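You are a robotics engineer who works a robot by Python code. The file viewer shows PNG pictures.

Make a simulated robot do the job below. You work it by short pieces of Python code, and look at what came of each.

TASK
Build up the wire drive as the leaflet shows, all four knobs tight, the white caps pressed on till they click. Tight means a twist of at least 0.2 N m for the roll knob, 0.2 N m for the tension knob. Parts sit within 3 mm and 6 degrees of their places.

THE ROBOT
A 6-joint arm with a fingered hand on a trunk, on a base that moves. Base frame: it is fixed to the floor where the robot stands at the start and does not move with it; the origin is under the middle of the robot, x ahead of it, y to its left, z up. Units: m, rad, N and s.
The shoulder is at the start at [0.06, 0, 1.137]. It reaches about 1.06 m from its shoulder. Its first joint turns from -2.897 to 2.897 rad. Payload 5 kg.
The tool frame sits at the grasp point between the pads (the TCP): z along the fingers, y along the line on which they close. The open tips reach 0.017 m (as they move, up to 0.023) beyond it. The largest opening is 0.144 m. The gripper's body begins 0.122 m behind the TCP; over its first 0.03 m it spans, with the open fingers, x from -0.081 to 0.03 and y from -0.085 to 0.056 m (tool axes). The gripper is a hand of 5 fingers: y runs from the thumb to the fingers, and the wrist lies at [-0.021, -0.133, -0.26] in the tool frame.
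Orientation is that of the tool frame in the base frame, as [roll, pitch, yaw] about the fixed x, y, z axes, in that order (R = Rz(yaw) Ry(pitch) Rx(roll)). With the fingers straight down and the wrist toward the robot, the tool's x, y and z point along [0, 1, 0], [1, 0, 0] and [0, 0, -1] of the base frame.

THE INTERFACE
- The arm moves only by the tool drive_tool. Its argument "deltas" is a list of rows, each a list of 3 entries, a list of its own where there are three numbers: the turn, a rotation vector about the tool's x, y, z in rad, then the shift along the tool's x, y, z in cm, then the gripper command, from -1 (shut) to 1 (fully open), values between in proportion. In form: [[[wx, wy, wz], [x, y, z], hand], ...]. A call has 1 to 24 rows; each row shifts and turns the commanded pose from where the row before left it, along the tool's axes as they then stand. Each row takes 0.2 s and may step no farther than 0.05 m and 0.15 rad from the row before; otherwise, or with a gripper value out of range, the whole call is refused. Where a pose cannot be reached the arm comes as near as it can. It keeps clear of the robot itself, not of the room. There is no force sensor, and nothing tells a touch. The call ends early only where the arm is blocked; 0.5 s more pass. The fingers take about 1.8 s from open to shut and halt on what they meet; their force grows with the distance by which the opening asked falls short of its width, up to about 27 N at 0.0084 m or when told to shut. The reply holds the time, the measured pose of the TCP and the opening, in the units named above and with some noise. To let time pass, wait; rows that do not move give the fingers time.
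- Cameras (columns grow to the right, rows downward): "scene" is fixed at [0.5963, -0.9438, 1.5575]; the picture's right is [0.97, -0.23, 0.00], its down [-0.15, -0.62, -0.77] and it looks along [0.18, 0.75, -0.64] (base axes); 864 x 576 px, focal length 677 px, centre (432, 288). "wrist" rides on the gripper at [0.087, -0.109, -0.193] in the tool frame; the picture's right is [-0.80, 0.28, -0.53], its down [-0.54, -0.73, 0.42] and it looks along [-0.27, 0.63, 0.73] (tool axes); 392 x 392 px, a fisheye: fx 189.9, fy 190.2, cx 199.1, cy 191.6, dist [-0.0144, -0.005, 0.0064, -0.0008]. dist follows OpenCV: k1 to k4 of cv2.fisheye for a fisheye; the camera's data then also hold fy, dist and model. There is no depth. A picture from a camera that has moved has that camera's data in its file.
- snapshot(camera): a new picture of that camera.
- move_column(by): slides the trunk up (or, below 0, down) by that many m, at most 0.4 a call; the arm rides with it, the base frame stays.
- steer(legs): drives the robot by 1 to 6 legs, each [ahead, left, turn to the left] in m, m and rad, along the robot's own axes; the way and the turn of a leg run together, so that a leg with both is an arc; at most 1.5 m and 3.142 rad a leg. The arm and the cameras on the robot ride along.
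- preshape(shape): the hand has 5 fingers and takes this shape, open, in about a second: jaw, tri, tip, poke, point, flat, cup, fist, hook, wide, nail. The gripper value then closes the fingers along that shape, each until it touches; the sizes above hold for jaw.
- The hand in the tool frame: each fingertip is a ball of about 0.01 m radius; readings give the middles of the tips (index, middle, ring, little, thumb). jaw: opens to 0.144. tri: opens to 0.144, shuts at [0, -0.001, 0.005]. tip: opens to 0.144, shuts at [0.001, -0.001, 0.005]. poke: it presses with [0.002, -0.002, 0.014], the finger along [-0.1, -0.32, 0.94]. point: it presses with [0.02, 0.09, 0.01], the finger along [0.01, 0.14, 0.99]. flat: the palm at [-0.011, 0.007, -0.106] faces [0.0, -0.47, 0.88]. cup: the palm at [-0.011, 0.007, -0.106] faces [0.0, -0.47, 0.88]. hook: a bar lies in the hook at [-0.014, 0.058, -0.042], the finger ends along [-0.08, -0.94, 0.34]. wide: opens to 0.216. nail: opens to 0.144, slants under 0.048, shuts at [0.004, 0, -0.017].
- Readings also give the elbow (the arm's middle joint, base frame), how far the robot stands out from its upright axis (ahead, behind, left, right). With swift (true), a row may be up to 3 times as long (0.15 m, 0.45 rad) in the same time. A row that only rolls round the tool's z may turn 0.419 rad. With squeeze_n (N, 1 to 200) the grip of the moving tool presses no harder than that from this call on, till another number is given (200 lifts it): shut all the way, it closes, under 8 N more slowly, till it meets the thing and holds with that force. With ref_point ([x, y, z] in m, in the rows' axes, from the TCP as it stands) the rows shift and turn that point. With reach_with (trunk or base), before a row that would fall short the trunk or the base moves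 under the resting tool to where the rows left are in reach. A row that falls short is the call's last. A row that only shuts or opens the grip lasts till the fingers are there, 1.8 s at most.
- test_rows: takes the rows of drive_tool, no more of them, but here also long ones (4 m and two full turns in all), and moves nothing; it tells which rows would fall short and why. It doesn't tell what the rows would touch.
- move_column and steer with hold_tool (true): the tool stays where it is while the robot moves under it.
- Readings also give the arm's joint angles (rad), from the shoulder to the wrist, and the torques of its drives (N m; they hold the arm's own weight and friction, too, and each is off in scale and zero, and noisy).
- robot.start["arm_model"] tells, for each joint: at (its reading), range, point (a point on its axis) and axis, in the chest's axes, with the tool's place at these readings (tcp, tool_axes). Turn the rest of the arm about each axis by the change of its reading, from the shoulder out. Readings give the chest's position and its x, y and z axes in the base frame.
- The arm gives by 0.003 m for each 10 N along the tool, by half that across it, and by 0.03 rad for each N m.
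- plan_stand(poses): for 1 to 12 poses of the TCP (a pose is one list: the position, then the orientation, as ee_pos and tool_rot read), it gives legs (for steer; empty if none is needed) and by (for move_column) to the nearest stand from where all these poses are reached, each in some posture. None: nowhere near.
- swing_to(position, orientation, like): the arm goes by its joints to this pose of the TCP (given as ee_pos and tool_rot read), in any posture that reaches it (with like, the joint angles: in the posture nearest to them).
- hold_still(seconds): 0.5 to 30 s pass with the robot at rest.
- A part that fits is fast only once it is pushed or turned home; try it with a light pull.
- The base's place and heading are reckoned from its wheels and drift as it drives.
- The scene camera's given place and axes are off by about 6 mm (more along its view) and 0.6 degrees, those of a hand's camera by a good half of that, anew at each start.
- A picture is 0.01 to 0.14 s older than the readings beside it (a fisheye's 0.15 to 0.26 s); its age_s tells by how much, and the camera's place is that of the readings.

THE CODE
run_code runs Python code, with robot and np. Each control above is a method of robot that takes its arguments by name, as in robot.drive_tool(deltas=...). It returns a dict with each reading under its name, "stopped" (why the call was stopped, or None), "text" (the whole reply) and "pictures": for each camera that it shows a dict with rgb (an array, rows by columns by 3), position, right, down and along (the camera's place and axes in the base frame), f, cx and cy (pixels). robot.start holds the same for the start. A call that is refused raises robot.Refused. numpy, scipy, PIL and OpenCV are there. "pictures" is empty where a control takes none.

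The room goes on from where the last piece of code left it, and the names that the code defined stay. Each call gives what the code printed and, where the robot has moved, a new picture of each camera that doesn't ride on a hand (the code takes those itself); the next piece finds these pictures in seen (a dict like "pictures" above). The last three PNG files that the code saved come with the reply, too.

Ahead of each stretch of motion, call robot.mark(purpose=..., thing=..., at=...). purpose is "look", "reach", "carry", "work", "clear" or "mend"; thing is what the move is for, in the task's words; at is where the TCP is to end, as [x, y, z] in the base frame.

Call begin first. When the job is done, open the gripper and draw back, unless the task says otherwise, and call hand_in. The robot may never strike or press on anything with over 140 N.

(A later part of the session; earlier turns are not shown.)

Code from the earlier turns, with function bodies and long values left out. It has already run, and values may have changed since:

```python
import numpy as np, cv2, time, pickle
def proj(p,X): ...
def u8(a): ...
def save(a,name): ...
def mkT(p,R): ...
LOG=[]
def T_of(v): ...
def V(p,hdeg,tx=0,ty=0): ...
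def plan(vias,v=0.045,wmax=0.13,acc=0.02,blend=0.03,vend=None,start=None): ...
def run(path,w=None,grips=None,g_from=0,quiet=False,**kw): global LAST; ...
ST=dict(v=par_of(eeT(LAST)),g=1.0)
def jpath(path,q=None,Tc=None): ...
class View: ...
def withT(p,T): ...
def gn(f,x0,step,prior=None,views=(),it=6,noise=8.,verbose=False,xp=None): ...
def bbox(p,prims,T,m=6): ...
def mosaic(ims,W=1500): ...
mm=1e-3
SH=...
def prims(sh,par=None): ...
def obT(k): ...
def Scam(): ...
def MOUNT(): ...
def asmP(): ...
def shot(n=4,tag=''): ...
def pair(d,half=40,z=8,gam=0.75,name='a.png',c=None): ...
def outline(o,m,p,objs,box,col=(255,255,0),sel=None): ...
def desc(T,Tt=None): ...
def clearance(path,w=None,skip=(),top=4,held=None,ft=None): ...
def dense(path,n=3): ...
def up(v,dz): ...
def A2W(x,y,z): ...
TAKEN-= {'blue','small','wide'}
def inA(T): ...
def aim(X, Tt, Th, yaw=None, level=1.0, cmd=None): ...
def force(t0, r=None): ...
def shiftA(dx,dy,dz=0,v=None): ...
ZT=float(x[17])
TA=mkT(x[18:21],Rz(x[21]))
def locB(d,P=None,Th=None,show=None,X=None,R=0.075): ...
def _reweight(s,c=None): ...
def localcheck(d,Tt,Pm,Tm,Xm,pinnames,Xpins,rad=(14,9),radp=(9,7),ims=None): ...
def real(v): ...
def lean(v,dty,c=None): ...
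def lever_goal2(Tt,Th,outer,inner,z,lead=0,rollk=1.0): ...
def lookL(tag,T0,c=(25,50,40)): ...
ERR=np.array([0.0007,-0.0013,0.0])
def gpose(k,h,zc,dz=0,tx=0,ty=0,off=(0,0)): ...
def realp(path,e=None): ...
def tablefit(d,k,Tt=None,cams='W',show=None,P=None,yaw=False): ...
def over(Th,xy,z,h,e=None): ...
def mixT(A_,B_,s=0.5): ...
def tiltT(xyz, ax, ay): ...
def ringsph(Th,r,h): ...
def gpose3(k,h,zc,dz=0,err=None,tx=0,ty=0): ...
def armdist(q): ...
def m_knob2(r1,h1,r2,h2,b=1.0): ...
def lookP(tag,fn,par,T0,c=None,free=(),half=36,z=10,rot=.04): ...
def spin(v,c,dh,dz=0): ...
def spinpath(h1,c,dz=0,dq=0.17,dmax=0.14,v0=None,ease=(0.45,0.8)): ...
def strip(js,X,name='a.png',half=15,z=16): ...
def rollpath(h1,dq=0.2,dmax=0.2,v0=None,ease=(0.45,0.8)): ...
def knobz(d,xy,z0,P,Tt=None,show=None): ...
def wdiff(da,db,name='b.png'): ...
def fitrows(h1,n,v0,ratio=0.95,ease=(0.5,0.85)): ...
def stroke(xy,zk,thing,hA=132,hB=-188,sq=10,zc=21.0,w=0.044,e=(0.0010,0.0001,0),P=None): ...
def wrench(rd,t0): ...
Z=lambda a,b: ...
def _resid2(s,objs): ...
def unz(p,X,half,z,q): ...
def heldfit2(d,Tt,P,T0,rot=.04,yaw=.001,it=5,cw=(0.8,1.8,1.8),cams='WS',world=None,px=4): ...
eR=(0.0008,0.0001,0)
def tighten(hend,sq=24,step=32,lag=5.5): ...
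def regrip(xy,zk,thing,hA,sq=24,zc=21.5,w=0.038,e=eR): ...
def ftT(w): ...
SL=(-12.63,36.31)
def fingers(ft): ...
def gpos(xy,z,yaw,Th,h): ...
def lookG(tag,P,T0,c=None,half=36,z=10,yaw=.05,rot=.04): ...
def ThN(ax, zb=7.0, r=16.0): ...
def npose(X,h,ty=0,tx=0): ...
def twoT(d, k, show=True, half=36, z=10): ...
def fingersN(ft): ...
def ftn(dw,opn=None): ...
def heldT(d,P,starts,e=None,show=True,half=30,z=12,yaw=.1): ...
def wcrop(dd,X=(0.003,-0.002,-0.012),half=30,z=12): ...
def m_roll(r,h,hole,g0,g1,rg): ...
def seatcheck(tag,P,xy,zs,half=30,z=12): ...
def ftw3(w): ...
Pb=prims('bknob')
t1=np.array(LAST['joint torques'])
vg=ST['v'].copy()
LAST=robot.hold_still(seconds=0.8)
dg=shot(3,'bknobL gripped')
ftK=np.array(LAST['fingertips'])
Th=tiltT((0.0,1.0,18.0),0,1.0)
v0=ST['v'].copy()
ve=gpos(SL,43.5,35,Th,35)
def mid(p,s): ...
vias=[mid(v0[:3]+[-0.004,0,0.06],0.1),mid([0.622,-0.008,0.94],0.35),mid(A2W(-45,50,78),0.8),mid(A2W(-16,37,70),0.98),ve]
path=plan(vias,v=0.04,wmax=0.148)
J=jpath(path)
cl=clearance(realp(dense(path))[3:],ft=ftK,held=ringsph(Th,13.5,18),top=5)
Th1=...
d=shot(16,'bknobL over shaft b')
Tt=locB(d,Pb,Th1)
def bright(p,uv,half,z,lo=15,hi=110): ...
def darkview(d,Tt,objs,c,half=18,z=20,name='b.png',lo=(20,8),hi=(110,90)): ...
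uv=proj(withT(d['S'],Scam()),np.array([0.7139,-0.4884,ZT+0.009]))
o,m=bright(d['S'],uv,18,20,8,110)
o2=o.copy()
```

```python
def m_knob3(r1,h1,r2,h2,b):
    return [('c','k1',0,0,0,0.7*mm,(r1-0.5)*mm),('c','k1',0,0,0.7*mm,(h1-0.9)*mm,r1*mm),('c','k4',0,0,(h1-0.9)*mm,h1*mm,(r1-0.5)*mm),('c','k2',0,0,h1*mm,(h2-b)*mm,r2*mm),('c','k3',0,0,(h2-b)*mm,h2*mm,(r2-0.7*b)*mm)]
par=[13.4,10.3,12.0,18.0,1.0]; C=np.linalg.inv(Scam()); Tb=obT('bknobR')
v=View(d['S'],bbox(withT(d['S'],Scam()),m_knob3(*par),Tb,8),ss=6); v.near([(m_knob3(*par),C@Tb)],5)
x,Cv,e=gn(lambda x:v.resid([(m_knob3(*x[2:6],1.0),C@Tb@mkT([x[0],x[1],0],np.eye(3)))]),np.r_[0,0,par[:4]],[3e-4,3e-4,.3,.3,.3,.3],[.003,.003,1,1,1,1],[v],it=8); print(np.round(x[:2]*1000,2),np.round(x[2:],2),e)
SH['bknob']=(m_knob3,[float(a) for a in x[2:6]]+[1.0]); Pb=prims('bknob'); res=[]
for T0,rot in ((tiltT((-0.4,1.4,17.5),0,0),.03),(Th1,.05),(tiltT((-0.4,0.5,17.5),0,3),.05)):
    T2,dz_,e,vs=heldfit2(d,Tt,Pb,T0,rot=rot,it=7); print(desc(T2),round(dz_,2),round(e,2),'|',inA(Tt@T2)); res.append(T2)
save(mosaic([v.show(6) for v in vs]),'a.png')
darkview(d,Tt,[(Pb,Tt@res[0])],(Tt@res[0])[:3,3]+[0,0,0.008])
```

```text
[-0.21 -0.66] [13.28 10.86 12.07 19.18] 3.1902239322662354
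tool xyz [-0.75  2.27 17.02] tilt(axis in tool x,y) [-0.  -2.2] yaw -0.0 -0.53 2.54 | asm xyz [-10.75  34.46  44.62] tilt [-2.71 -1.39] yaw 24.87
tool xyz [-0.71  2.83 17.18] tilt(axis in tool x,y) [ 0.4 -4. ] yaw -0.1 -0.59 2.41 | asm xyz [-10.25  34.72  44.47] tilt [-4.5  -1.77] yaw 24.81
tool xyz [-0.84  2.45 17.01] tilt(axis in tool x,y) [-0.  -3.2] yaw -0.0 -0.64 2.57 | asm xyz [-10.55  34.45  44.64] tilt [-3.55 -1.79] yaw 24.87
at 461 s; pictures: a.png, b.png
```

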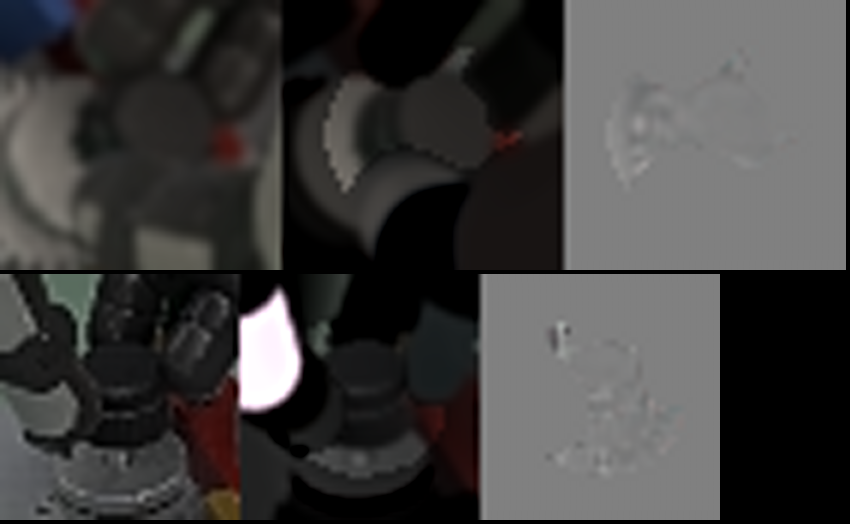

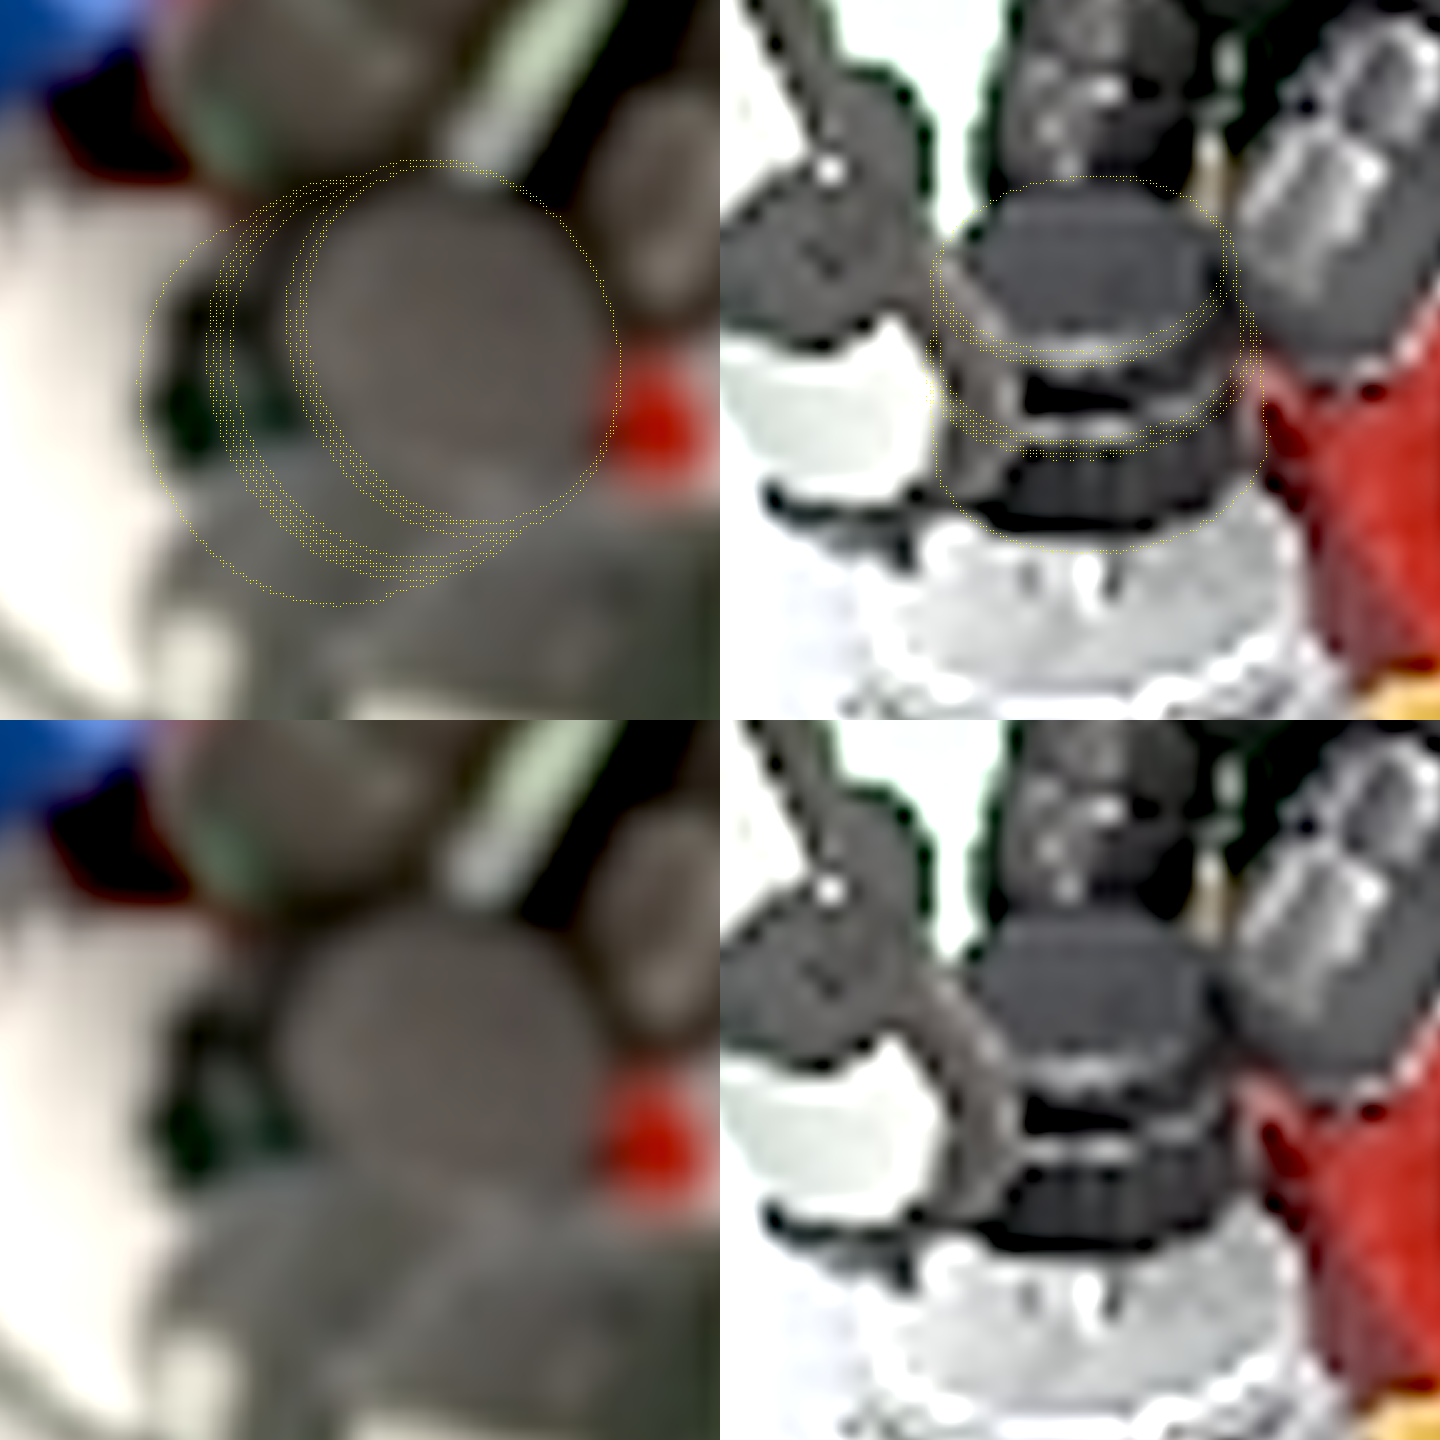

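```python
SH['bknob']=(m_knob3,[13.3,10.6,12.05,18.6,1.0]); Pb=prims('bknob')
Th=tiltT((-0.5,1.9,17.0),0.3,-1.8); print(inA(Tt@Th))
v1=aim(A2W(SL[0],SL[1],41.6),Tt,Th,yaw=35.0)
print(np.round((v1-ST['v'])[:3]*1000,2),np.round(np.degrees((v1-ST['v'])[3:]),2))
v0=ST['v'].copy(); run([up(v0+(v1-v0)*0.8,0.001),v1],w=0,squeeze_n=16); t1=np.array(LAST['joint torques'])
d=shot(12,'bknobL at shaft'); Tt=locB(d,Pb,Th); print(inA(Tt@Th))
Th1,dz_,e,vs=heldfit2(d,Tt,Pb,Th,rot=.03,it=7); print(desc(Th1),round(dz_,2),round(e,2),'|',inA(Tt@Th1))
darkview(d,Tt,[(Pb,Tt@Th),([q for q in asmP() if q[1] in('_sL','_tsL')],TA)],(Tt@Th)[:3,3]+[0,0,0.006])
```

```text
asm xyz [-11.19  34.52  44.64] tilt [-2.46 -0.9 ] yaw 24.88
[-1.05  1.9  -2.92] [0.07 2.61 0.22]
t=461.5 pos=[ 0.7106 -0.0625  0.9304] h=35.1 tilt=(1.35,0.17) err_mm=[ 0.4 -0.2 -1.2] err_h=0.01 w=0.0161 idx=[0.0126 0.0157 0.0065] th=[ 0.0007 -0.0195  0.0041] stop=None
vs cmd (mm,mrad): vis [ 2.1 -0.5 -1.4  1.5  1.5  1.4] ee [ 0.4 -0.2 -1.2  0.1 -4.4 -0.8] cam [-0.7 -0.8 -0.6  0.9 -4.2 -0.8]
inner shift [ 0.18 -0.33] tool moves by [-0.27 -0.21 -0.16] n 2604
asm xyz [-12.62  37.19  40.34] tilt [-0.1  -0.05] yaw 25.10
tool xyz [-0.82  2.83 16.26] tilt(axis in tool x,y) [ 1.7 -5.1] yaw 0.1 -0.57 2.23 | asm xyz [-11.63  37.3   41.06] tilt [-3.69 -0.22] yaw 25.14
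at 461 s; pictures: scene, b.png
```

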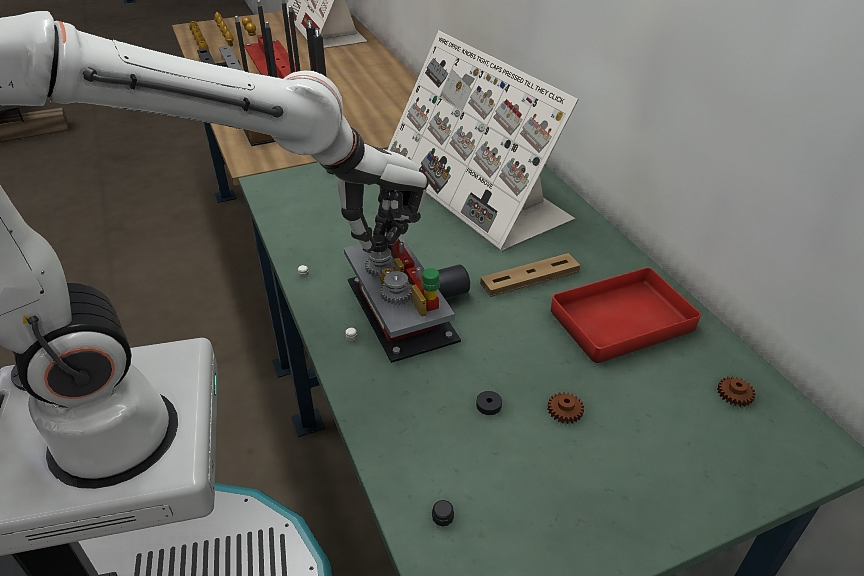

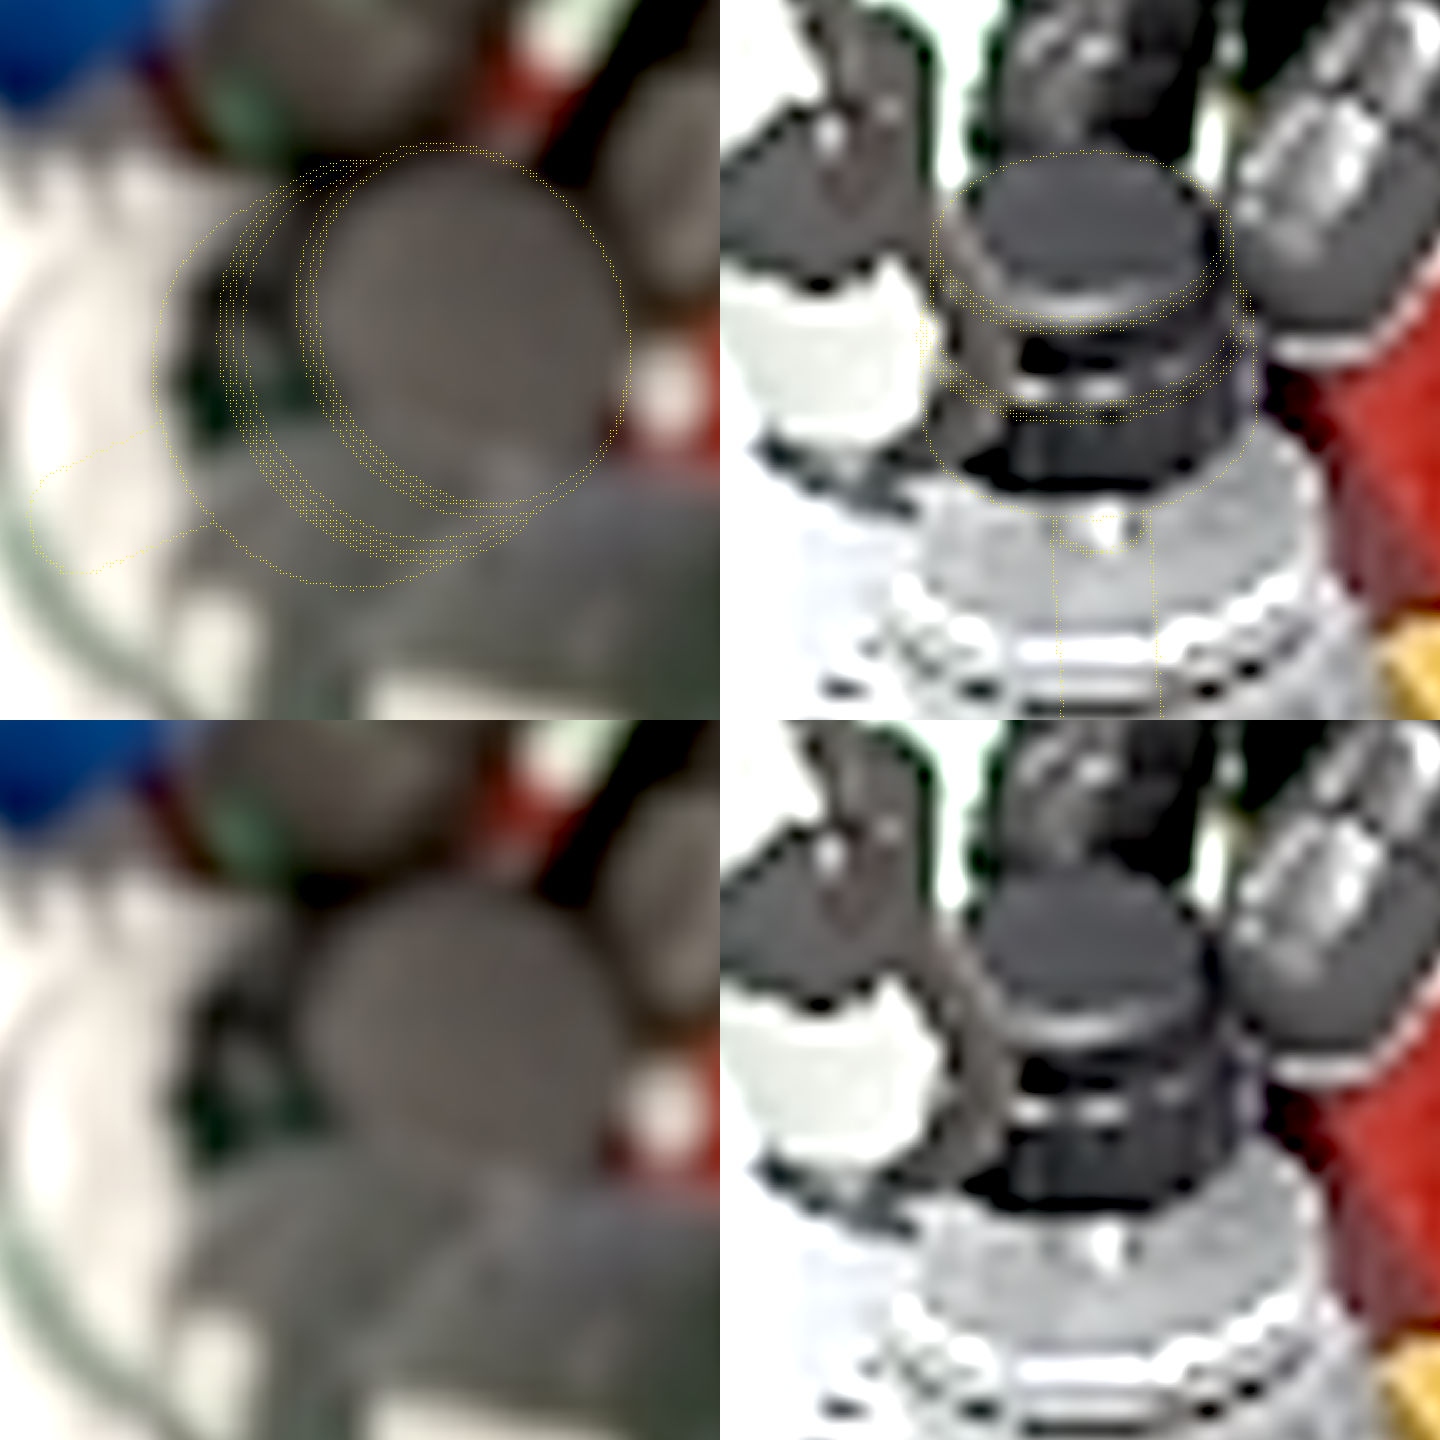

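```python
Th=tiltT((-0.6,2.2,16.3),1.0,-2.8); print(inA(Tt@Th)); B=np.linalg.inv(TA)@Tt@Th; dx,dy=np.array(SL)-B[:2,3]*1000; zk=B[2,3]*1000; z0=LAST['ee_pos'][2]
run([shiftA(dx,dy,0),shiftA(dx,dy,-2.2)],w=0,squeeze_n=16); print(force(t1),zk+(LAST['ee_pos'][2]-z0)*1000)
for i in range(3):
    if force(t1)[2]>2.5: break
    run([up(ST['v'],-0.0016)],w=0,squeeze_n=16); print(force(t1),zk+(LAST['ee_pos'][2]-z0)*1000)
d=shot(12,'bknobL on shaft'); Tt=locB(d,Pb,Th); print(inA(Tt@Th))
Th1,dz_,e,vs=heldfit2(d,Tt,Pb,Th,rot=.03,it=7); print(desc(Th1),round(dz_,2),round(e,2),'|',inA(Tt@Th1))
darkview(d,Tt,[(Pb,Tt@Th),([q for q in asmP() if q[1] in('_sL','_tsL')],TA)],(Tt@Th)[:3,3]+[0,0,0.006])
```

```text
asm xyz [-12.29  37.23  41.03] tilt [-1.3   0.16] yaw 25.12
t=462.1 pos=[ 0.7126 -0.0625  0.9305] h=35.1 tilt=(1.35,0.17) err_mm=[2.6 0.7 1.1] err_h=0.01 w=0.0161 idx=[0.0126 0.0157 0.0065] th=[ 0.0007 -0.0195  0.0041] stop=None
[0.7 0.4 0.5] 41.13259661118375
t=462.5 pos=[ 0.7123 -0.0624  0.9301] h=35.1 tilt=(1.24,0.17) err_mm=[2.3 0.8 2.3] err_h=0.01 w=0.0166 idx=[0.0126 0.0157 0.0065] th=[ 0.0007 -0.0195  0.0041] stop=None
[1.6 0.4 2.5] 40.732596611183794
t=462.9 pos=[ 0.7125 -0.0622  0.9262] h=35.1 tilt=(1.24,0.06) err_mm=[ 2.5  1.  -0. ] err_h=0.01 w=0.0164 idx=[0.0126 0.0157 0.0065] th=[ 0.0007 -0.0195  0.0041] stop=None
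[4.  0.3 1.8] 36.83259661118378
t=463.2 pos=[ 0.7126 -0.0622  0.926 ] h=35.2 tilt=(1.24,0.06) err_mm=[2.6 1.  1.4] err_h=0.12 w=0.0165 idx=[0.0126 0.0157 0.0065] th=[ 0.0007 -0.0195  0.0041] stop=None
[2.3 0.1 3.7] 36.6325966111838
vs cmd (mm,mrad): vis [ 2.5 -0.4  0.9  1.3  1.9  0.4] ee [ 2.6  1.   1.4  2.1 -6.4 -2.8] cam [ 1.2  1.3  2.8  0.8 -9.8 -1.4]
inner shift [ 0.07 -0.24] tool moves by [-0.15 -0.18 -0.08] n 2570
asm xyz [-12.04  36.37  36.43] tilt [-1.31  0.23] yaw 25.11
tool xyz [-0.79  2.58 16.06] tilt(axis in tool x,y) [ 1.8 -3.3] yaw 0.0 -0.14 2.38 | asm xyz [-11.61  36.36  36.66] tilt [-2.1   0.78] yaw 25.12
at 463 s; pictures: scene, b.png
```

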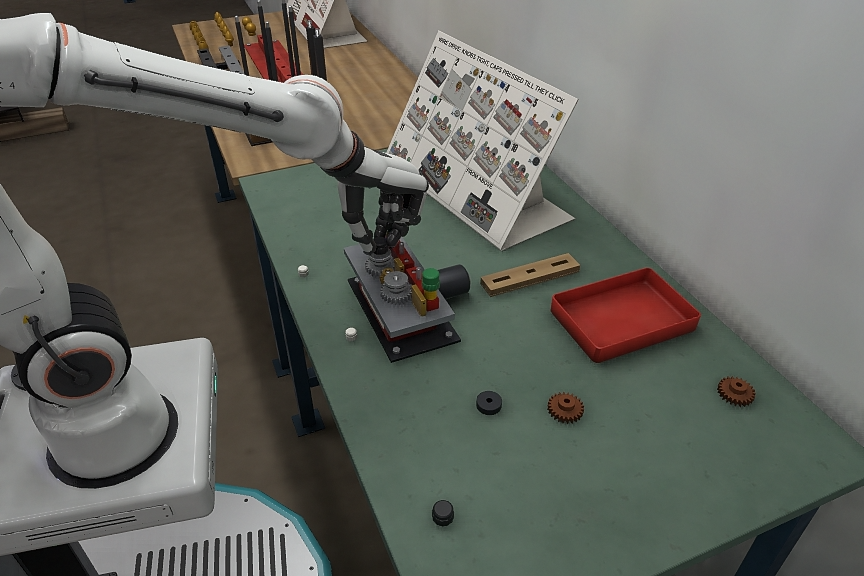

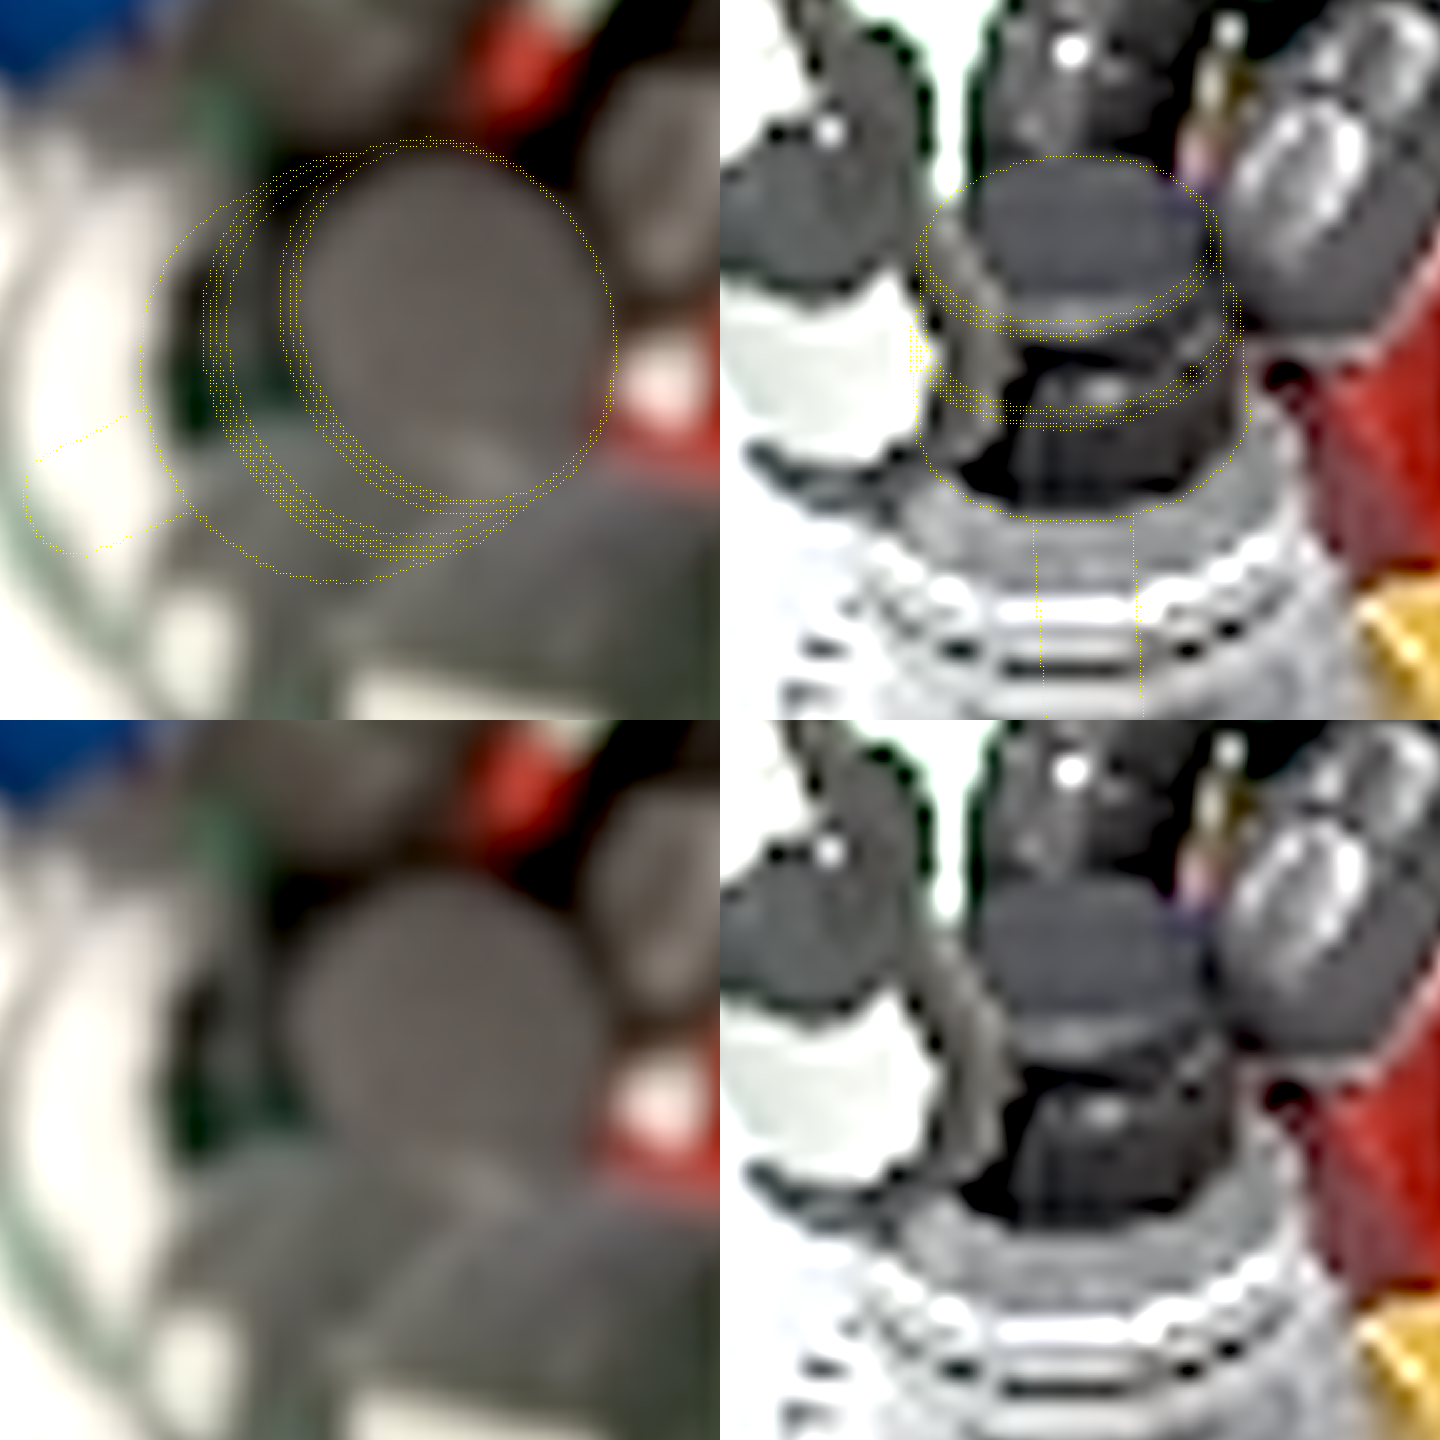

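```python
import inspect
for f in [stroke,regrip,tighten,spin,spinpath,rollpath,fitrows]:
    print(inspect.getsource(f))
```

```text
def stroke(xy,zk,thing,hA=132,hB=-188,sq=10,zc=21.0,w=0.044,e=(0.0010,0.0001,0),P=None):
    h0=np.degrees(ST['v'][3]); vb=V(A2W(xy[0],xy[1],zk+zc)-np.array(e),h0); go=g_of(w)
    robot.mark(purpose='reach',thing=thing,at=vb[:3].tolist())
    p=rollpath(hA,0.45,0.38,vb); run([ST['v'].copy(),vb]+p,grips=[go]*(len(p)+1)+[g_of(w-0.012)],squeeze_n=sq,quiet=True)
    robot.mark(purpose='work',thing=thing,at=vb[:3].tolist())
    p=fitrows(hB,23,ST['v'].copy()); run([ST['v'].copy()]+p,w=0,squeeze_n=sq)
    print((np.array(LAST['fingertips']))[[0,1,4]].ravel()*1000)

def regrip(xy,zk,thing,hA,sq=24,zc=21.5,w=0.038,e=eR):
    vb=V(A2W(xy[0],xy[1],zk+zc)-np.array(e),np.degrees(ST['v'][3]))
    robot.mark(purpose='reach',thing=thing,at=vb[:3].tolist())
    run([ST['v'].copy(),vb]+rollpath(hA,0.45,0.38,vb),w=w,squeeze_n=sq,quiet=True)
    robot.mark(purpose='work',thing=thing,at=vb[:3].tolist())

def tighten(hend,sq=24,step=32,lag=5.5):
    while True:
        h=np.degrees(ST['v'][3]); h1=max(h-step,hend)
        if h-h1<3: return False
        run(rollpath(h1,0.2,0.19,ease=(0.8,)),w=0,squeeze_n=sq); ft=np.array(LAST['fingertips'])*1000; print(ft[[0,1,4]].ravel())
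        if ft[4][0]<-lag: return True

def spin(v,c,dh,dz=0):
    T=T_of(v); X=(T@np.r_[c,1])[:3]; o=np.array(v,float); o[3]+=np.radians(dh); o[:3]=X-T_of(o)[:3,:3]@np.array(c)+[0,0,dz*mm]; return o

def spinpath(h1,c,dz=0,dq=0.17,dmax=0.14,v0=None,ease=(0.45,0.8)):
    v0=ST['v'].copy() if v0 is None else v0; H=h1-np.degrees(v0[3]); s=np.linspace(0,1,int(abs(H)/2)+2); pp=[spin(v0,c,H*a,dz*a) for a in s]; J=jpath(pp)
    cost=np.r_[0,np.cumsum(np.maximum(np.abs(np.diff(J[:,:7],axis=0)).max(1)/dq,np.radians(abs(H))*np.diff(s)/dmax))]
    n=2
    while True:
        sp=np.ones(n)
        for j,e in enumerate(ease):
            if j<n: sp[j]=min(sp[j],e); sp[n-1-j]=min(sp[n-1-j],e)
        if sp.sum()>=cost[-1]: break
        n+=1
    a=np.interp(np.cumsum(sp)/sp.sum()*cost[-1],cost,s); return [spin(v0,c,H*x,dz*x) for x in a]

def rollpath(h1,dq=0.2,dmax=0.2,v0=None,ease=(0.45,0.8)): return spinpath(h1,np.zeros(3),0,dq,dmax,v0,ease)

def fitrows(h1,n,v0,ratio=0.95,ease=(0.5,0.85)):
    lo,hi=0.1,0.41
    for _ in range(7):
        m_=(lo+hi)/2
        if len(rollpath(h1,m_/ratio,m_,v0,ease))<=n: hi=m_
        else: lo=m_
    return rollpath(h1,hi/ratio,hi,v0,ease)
at 463 s; pictures: none, as the robot has not moved
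```

```python
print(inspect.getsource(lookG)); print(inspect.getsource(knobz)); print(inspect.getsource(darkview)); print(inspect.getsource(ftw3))
print(ST, {k:LAST[k] for k in LAST if k not in('text','pictures')})
print(np.linalg.inv(TA)@np.r_[ST['v'][:3],1]*1000, eR, ERR)
d=shot('k9a') if len(inspect.signature(shot).parameters)>0 else shot()
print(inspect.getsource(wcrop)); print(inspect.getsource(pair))
```

```text
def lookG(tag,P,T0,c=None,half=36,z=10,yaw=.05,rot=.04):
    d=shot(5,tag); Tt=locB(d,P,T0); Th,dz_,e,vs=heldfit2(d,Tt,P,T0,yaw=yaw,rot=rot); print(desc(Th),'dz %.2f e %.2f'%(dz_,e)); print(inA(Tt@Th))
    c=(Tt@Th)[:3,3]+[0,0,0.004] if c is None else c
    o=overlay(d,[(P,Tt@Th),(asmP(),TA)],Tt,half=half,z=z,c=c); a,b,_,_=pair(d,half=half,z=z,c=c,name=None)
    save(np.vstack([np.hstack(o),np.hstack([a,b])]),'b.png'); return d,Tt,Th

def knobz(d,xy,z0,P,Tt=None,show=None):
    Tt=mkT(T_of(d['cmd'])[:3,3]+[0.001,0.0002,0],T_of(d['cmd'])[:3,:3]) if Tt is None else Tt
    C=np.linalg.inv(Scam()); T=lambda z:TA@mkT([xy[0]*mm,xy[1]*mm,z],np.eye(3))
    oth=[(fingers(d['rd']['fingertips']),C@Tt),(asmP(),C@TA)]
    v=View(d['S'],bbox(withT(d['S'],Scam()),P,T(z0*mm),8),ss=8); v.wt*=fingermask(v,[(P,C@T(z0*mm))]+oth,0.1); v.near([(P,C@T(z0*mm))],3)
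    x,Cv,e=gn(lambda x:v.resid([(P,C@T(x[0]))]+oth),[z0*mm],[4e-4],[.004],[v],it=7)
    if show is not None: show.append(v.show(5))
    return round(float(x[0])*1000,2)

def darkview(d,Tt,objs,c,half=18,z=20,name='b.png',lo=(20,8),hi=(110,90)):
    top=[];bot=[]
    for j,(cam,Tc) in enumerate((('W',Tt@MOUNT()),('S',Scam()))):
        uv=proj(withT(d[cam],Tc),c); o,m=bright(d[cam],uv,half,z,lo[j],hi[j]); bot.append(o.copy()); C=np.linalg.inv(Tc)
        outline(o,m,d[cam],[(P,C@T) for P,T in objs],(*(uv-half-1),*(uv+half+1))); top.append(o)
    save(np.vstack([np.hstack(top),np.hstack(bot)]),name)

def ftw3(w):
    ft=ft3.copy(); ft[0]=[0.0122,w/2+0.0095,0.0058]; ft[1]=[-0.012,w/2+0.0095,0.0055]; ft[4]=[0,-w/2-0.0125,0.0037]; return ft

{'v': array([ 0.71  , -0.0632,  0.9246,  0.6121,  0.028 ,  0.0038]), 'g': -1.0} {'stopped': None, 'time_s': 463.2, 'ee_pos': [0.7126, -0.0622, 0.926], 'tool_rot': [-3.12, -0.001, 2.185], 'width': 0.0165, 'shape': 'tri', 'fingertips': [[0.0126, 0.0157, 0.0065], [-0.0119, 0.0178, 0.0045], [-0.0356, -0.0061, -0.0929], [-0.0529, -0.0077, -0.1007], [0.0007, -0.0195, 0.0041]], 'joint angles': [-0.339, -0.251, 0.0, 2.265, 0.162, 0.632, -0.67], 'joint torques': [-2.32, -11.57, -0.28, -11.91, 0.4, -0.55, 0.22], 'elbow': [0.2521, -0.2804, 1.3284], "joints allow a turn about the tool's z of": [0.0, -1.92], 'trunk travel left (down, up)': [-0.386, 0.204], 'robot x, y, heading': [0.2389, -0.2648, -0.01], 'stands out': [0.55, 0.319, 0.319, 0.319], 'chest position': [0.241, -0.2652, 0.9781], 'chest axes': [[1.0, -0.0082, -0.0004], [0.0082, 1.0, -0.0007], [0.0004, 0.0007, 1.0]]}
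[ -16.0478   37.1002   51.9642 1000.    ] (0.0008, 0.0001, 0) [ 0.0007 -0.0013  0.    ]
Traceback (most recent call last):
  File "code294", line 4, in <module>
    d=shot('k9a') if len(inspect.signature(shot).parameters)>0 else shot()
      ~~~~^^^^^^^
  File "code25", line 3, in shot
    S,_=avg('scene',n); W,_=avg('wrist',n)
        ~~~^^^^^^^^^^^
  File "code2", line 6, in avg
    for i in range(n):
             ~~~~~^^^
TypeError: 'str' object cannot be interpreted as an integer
at 463 s; pictures: none, as the robot has not moved
```

```python
d=shot(5,'k9a')
a,b,_,_=pair(d,half=50,z=8,c=A2W(SL[0],SL[1],40),name=None)
save(np.hstack([a,b]),'b.png')
print(inA(Tt@Th), desc(Th))
print(np.round(Tt,4)); print(np.round(T_of(ST['v']),4))
print('TCP true in asm',(np.linalg.inv(TA)@Tt)[:3,3]*1000)
print('shaft in tool', (np.linalg.inv(Tt)@np.r_[A2W(SL[0],SL[1],36.5),1])[:3]*1000)
for e in LOG[-25:]:
    try: print(e.get('tag'), np.round(e['cmd'],4), e['rd']['ee_pos'], e['rd']['width'])
    except Exception as ex: print(ex)
```

```text
asm xyz [-12.04  36.37  36.43] tilt [-1.31  0.23] yaw 25.11 tool xyz [-0.6  2.2 16.3] tilt(axis in tool x,y) [ 1.  -2.8] yaw 0.0
[[-0.5756  0.8173 -0.0269  0.7123]
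 [ 0.8177  0.5755 -0.0138 -0.0638]
 [ 0.0042 -0.0299 -0.9995  0.9254]
 [ 0.      0.      0.      1.    ]]
[[-0.5746  0.8181 -0.0251  0.71  ]
 [ 0.8184  0.5744 -0.013  -0.0632]
 [ 0.0038 -0.028  -0.9996  0.9246]
 [ 0.      0.      0.      1.    ]]
TCP true in asm [-13.8184  36.13    52.7872]
shaft in tool [-0.4091  1.6389 16.2439]
rollA gripped [ 1.0367 -0.4046  0.7947  0.384   0.      0.    ] [1.0376, -0.4039, 0.7945] 0.0306
rollA lifted [ 1.0367 -0.4046  0.8047  0.384   0.      0.    ] [1.0385, -0.4018, 0.8049] 0.0303
rollA over shaft [ 0.7283 -0.1367  0.9102  0.7157  0.0052 -0.0262] [0.7298, -0.1373, 0.9099] 0.03
rollA at shaft [ 0.7294 -0.14    0.9063  0.6916 -0.0234 -0.0743] [0.7289, -0.1388, 0.907] 0.03
rollA on thread [ 0.7293 -0.1398  0.8996  0.6916 -0.0234 -0.0743] [0.7308, -0.1386, 0.8997] 0.03
rollA past shoulder [ 0.7292 -0.1397  0.8915  0.6916 -0.0234 -0.0743] [0.7311, -0.1394, 0.8919] 0.0294
rollA released [ 0.7292 -0.1397  0.893   0.6916 -0.0234 -0.0743] [0.7317, -0.1384, 0.8929] 0.04
over rollB [ 1.1346 -0.4845  0.825  -0.2443  0.      0.    ] [1.1379, -0.4835, 0.8261] 0.0439
around rollB [ 1.1321 -0.4863  0.795  -0.2443  0.      0.    ] [1.1348, -0.4853, 0.7941] 0.0442
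rollB gripped [ 1.1315 -0.4861  0.7944 -0.2443  0.      0.    ] [1.1345, -0.4836, 0.7939] 0.0306
rollB lifted [ 1.1315 -0.4861  0.8044 -0.2443  0.      0.    ] [1.1337, -0.4844, 0.804] 0.0304
rollB over shaft [ 0.7157 -0.0677  0.9088  0.5232 -0.0175 -0.0436] [0.7179, -0.0689, 0.9079] 0.03
rollB at shaft [ 0.7148 -0.0679  0.9073  0.5258  0.0161 -0.0309] [0.7162, -0.0675, 0.9076] 0.03
rollB on thread [ 0.7145 -0.067   0.901   0.5258  0.0161 -0.0309] [0.7166, -0.0659, 0.9005] 0.03
rollB past shoulder [ 0.715  -0.067   0.8914  0.5869  0.0161 -0.0309] [0.7165, -0.0654, 0.8917] 0.03
rollB released [ 0.7148 -0.0671  0.8891  0.5869  0.0161 -0.0309] [0.7147, -0.068, 0.889] 0.0402
over bknobL [ 0.619  -0.0047  0.852  -1.5708  0.      0.    ] [0.6206, -0.0054, 0.8504] 0.0427
around bknobL [ 0.6187 -0.0034  0.821  -1.5708  0.      0.    ] [0.6199, -0.0021, 0.8213] 0.0363
bknobL gripped [ 0.6184 -0.0041  0.8194 -1.5708  0.      0.    ] [0.6193, -0.003, 0.8207] 0.0188
bknobL lifted [ 0.6184 -0.0041  0.8334 -1.5708  0.      0.    ] [0.6199, -0.0028, 0.834] 0.0166
bknobL over shaft [ 0.7112 -0.0642  0.9345  0.6109 -0.0175  0.    ] [0.7131, -0.0648, 0.9334] 0.0161
bknobL over shaft b [ 0.7112 -0.0642  0.9345  0.6109 -0.0175  0.    ] [0.7131, -0.0648, 0.9334] 0.0161
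bknobL at shaft [ 0.7102 -0.0623  0.9316  0.6121  0.028   0.0038] [0.7106, -0.0625, 0.9304] 0.0161
bknobL on shaft [ 0.71   -0.0632  0.9246  0.6121  0.028   0.0038] [0.7126, -0.0622, 0.926] 0.0165
k9a [ 0.71   -0.0632  0.9246  0.6121  0.028   0.0038] [0.7126, -0.0622, 0.926] 0.0165
at 463 s; pictures: b.png
```

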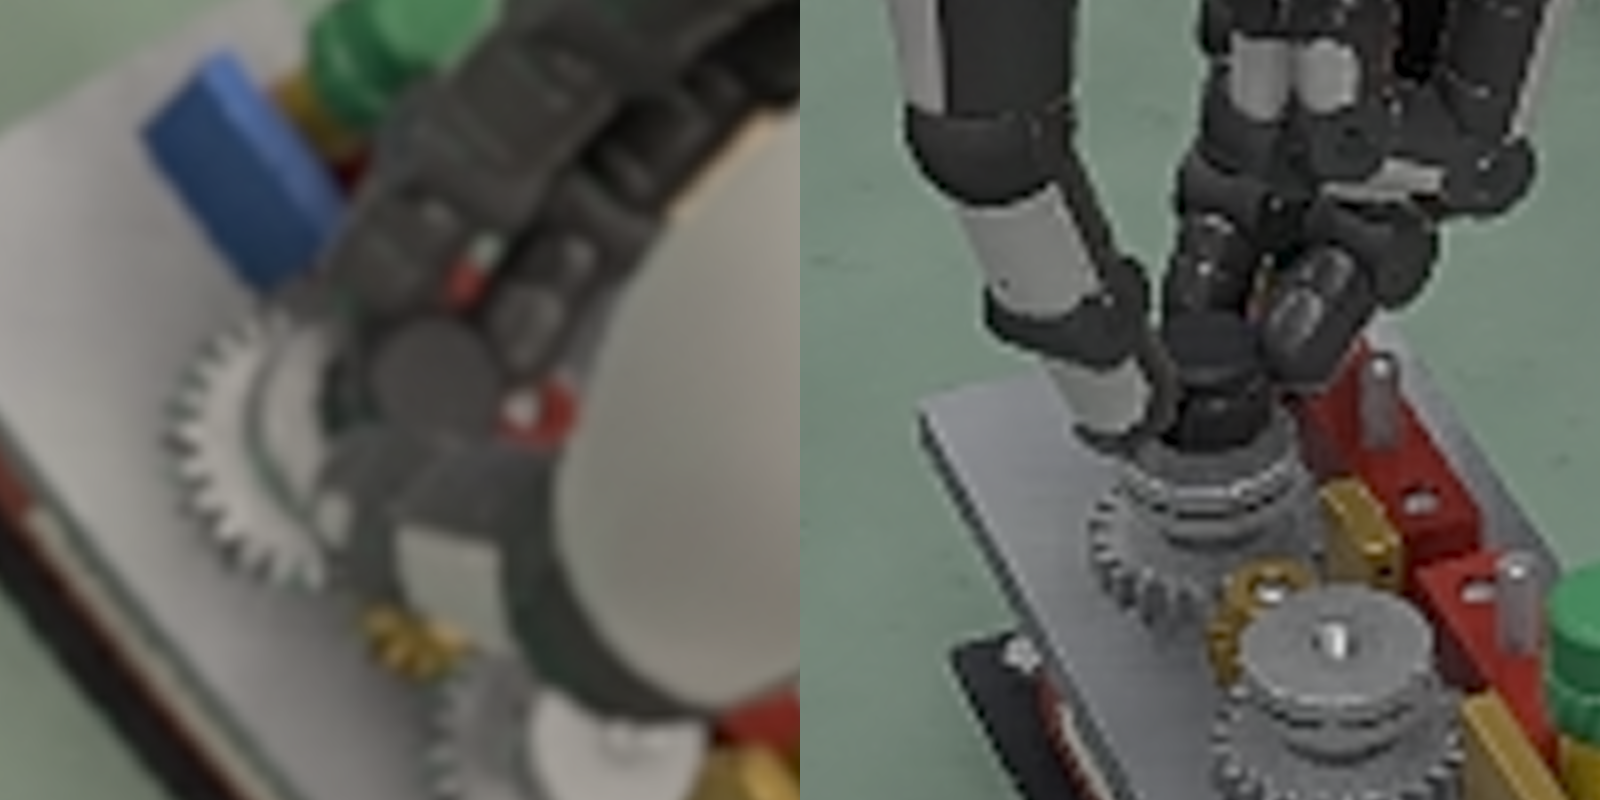

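```python
eL=np.array([0.0010,0.0001,0])
v0=ST['v'].copy(); vb=V(A2W(SL[0],SL[1],51.8)-eL,21)
va=v0+(vb-v0)*0.4
p=fitrows(-188,20,vb,ease=(0.7,0.9))
path=[v0,va,vb]+p
J=jpath(path); print(np.round(J[::3],2)); print(len(path), np.round(np.degrees([x[3] for x in path]),0))
print(robot.start['arm_model'] if False else [ (j['range']) for j in robot.start['arm_model']['joints']] if 'joints' in robot.start['arm_model'] else robot.start['arm_model'].keys())
ftc=np.array(LAST['fingertips'])
print(clearance(realp(dense(path[1:]),eL),ft=ftc,skip=('bknobL',),top=6))
print(np.round((vb-v0)*1000,1))
```

```text
[[-0.34 -0.25  0.    2.27  0.16  0.63 -0.67  1.  ]
 [-0.46 -0.29  0.    2.31 -0.32  0.56  0.13  1.  ]
 [-0.58 -0.26  0.    2.29 -0.78  0.74  0.78  1.  ]
 [-0.74 -0.1   0.    2.13 -1.08  1.25  1.34  1.  ]
 [-0.75  0.13  0.    1.88 -1.12  1.74  1.62  1.  ]
 [-0.67  0.33  0.    1.62 -1.1   2.15  1.83  1.  ]
 [-0.54  0.44  0.    1.46 -0.98  2.41  2.13  1.  ]
 [-0.4   0.45  0.    1.45 -0.63  2.34  2.65  1.  ]]
23 [  35.   29.   21.   18.   13.    7.   -0.  -10.  -22.  -34.  -47.  -59.  -71.  -83.  -95. -108. -120. -132. -144. -156. -168. -179. -188.]
dict_keys(['at', 'range', 'point', 'axis', 'slides', 'tcp', 'tool_axes'])
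[('gknobLk2', 4.6, 'F_t2', 47), ('gknobLk3', 4.6, 'F_t2', 47), ('rollLru', 5.4, 'F_tn', 9), ('_tsL', 6.5, 'F_t0', 6), ('_levLlpin', 7.6, 'F_i0', 26), ('smallg', 7.9, 'F_in', 39)]
[   2.5   -0.3   -0.2 -245.6  -28.    -3.8]
at 463 s; pictures: none, as the robot has not moved
```

```python
robot.mark(purpose='work',thing='left roll knob',at=vb[:3].tolist())
run(path,w=0,squeeze_n=12)
print((np.array(LAST['fingertips']))[[0,1,4]].ravel()*1000, LAST['joint torques'])
d=shot(5,'bknobL stroke1')
a,b,_,_=pair(d,half=40,z=10,c=A2W(SL[0],SL[1],40),name=None)
save(np.hstack([a,b]),'b.png')
sh=[]; print(knobz(d,SL,35.5,Pb,show=sh)); save(sh[0],'c.png')
```

```text
t=468.3 pos=[ 0.7152 -0.0639  0.9254] h=-187.9 tilt=(0.09,0.40) err_mm=[ 2.7 -0.4  0.9] err_h=0.14 w=0.0189 idx=[0.0126 0.016  0.0054] th=[ 0.0006 -0.0198  0.0042] stop=None
[ 12.6  16.    5.4 -12.9  17.4   3.7   0.6 -19.8   4.2] [-3.61, -25.36, -0.21, -9.21, 1.75, 2.26, 0.08]
36.32
at 468 s; pictures: scene, b.png, c.png
```

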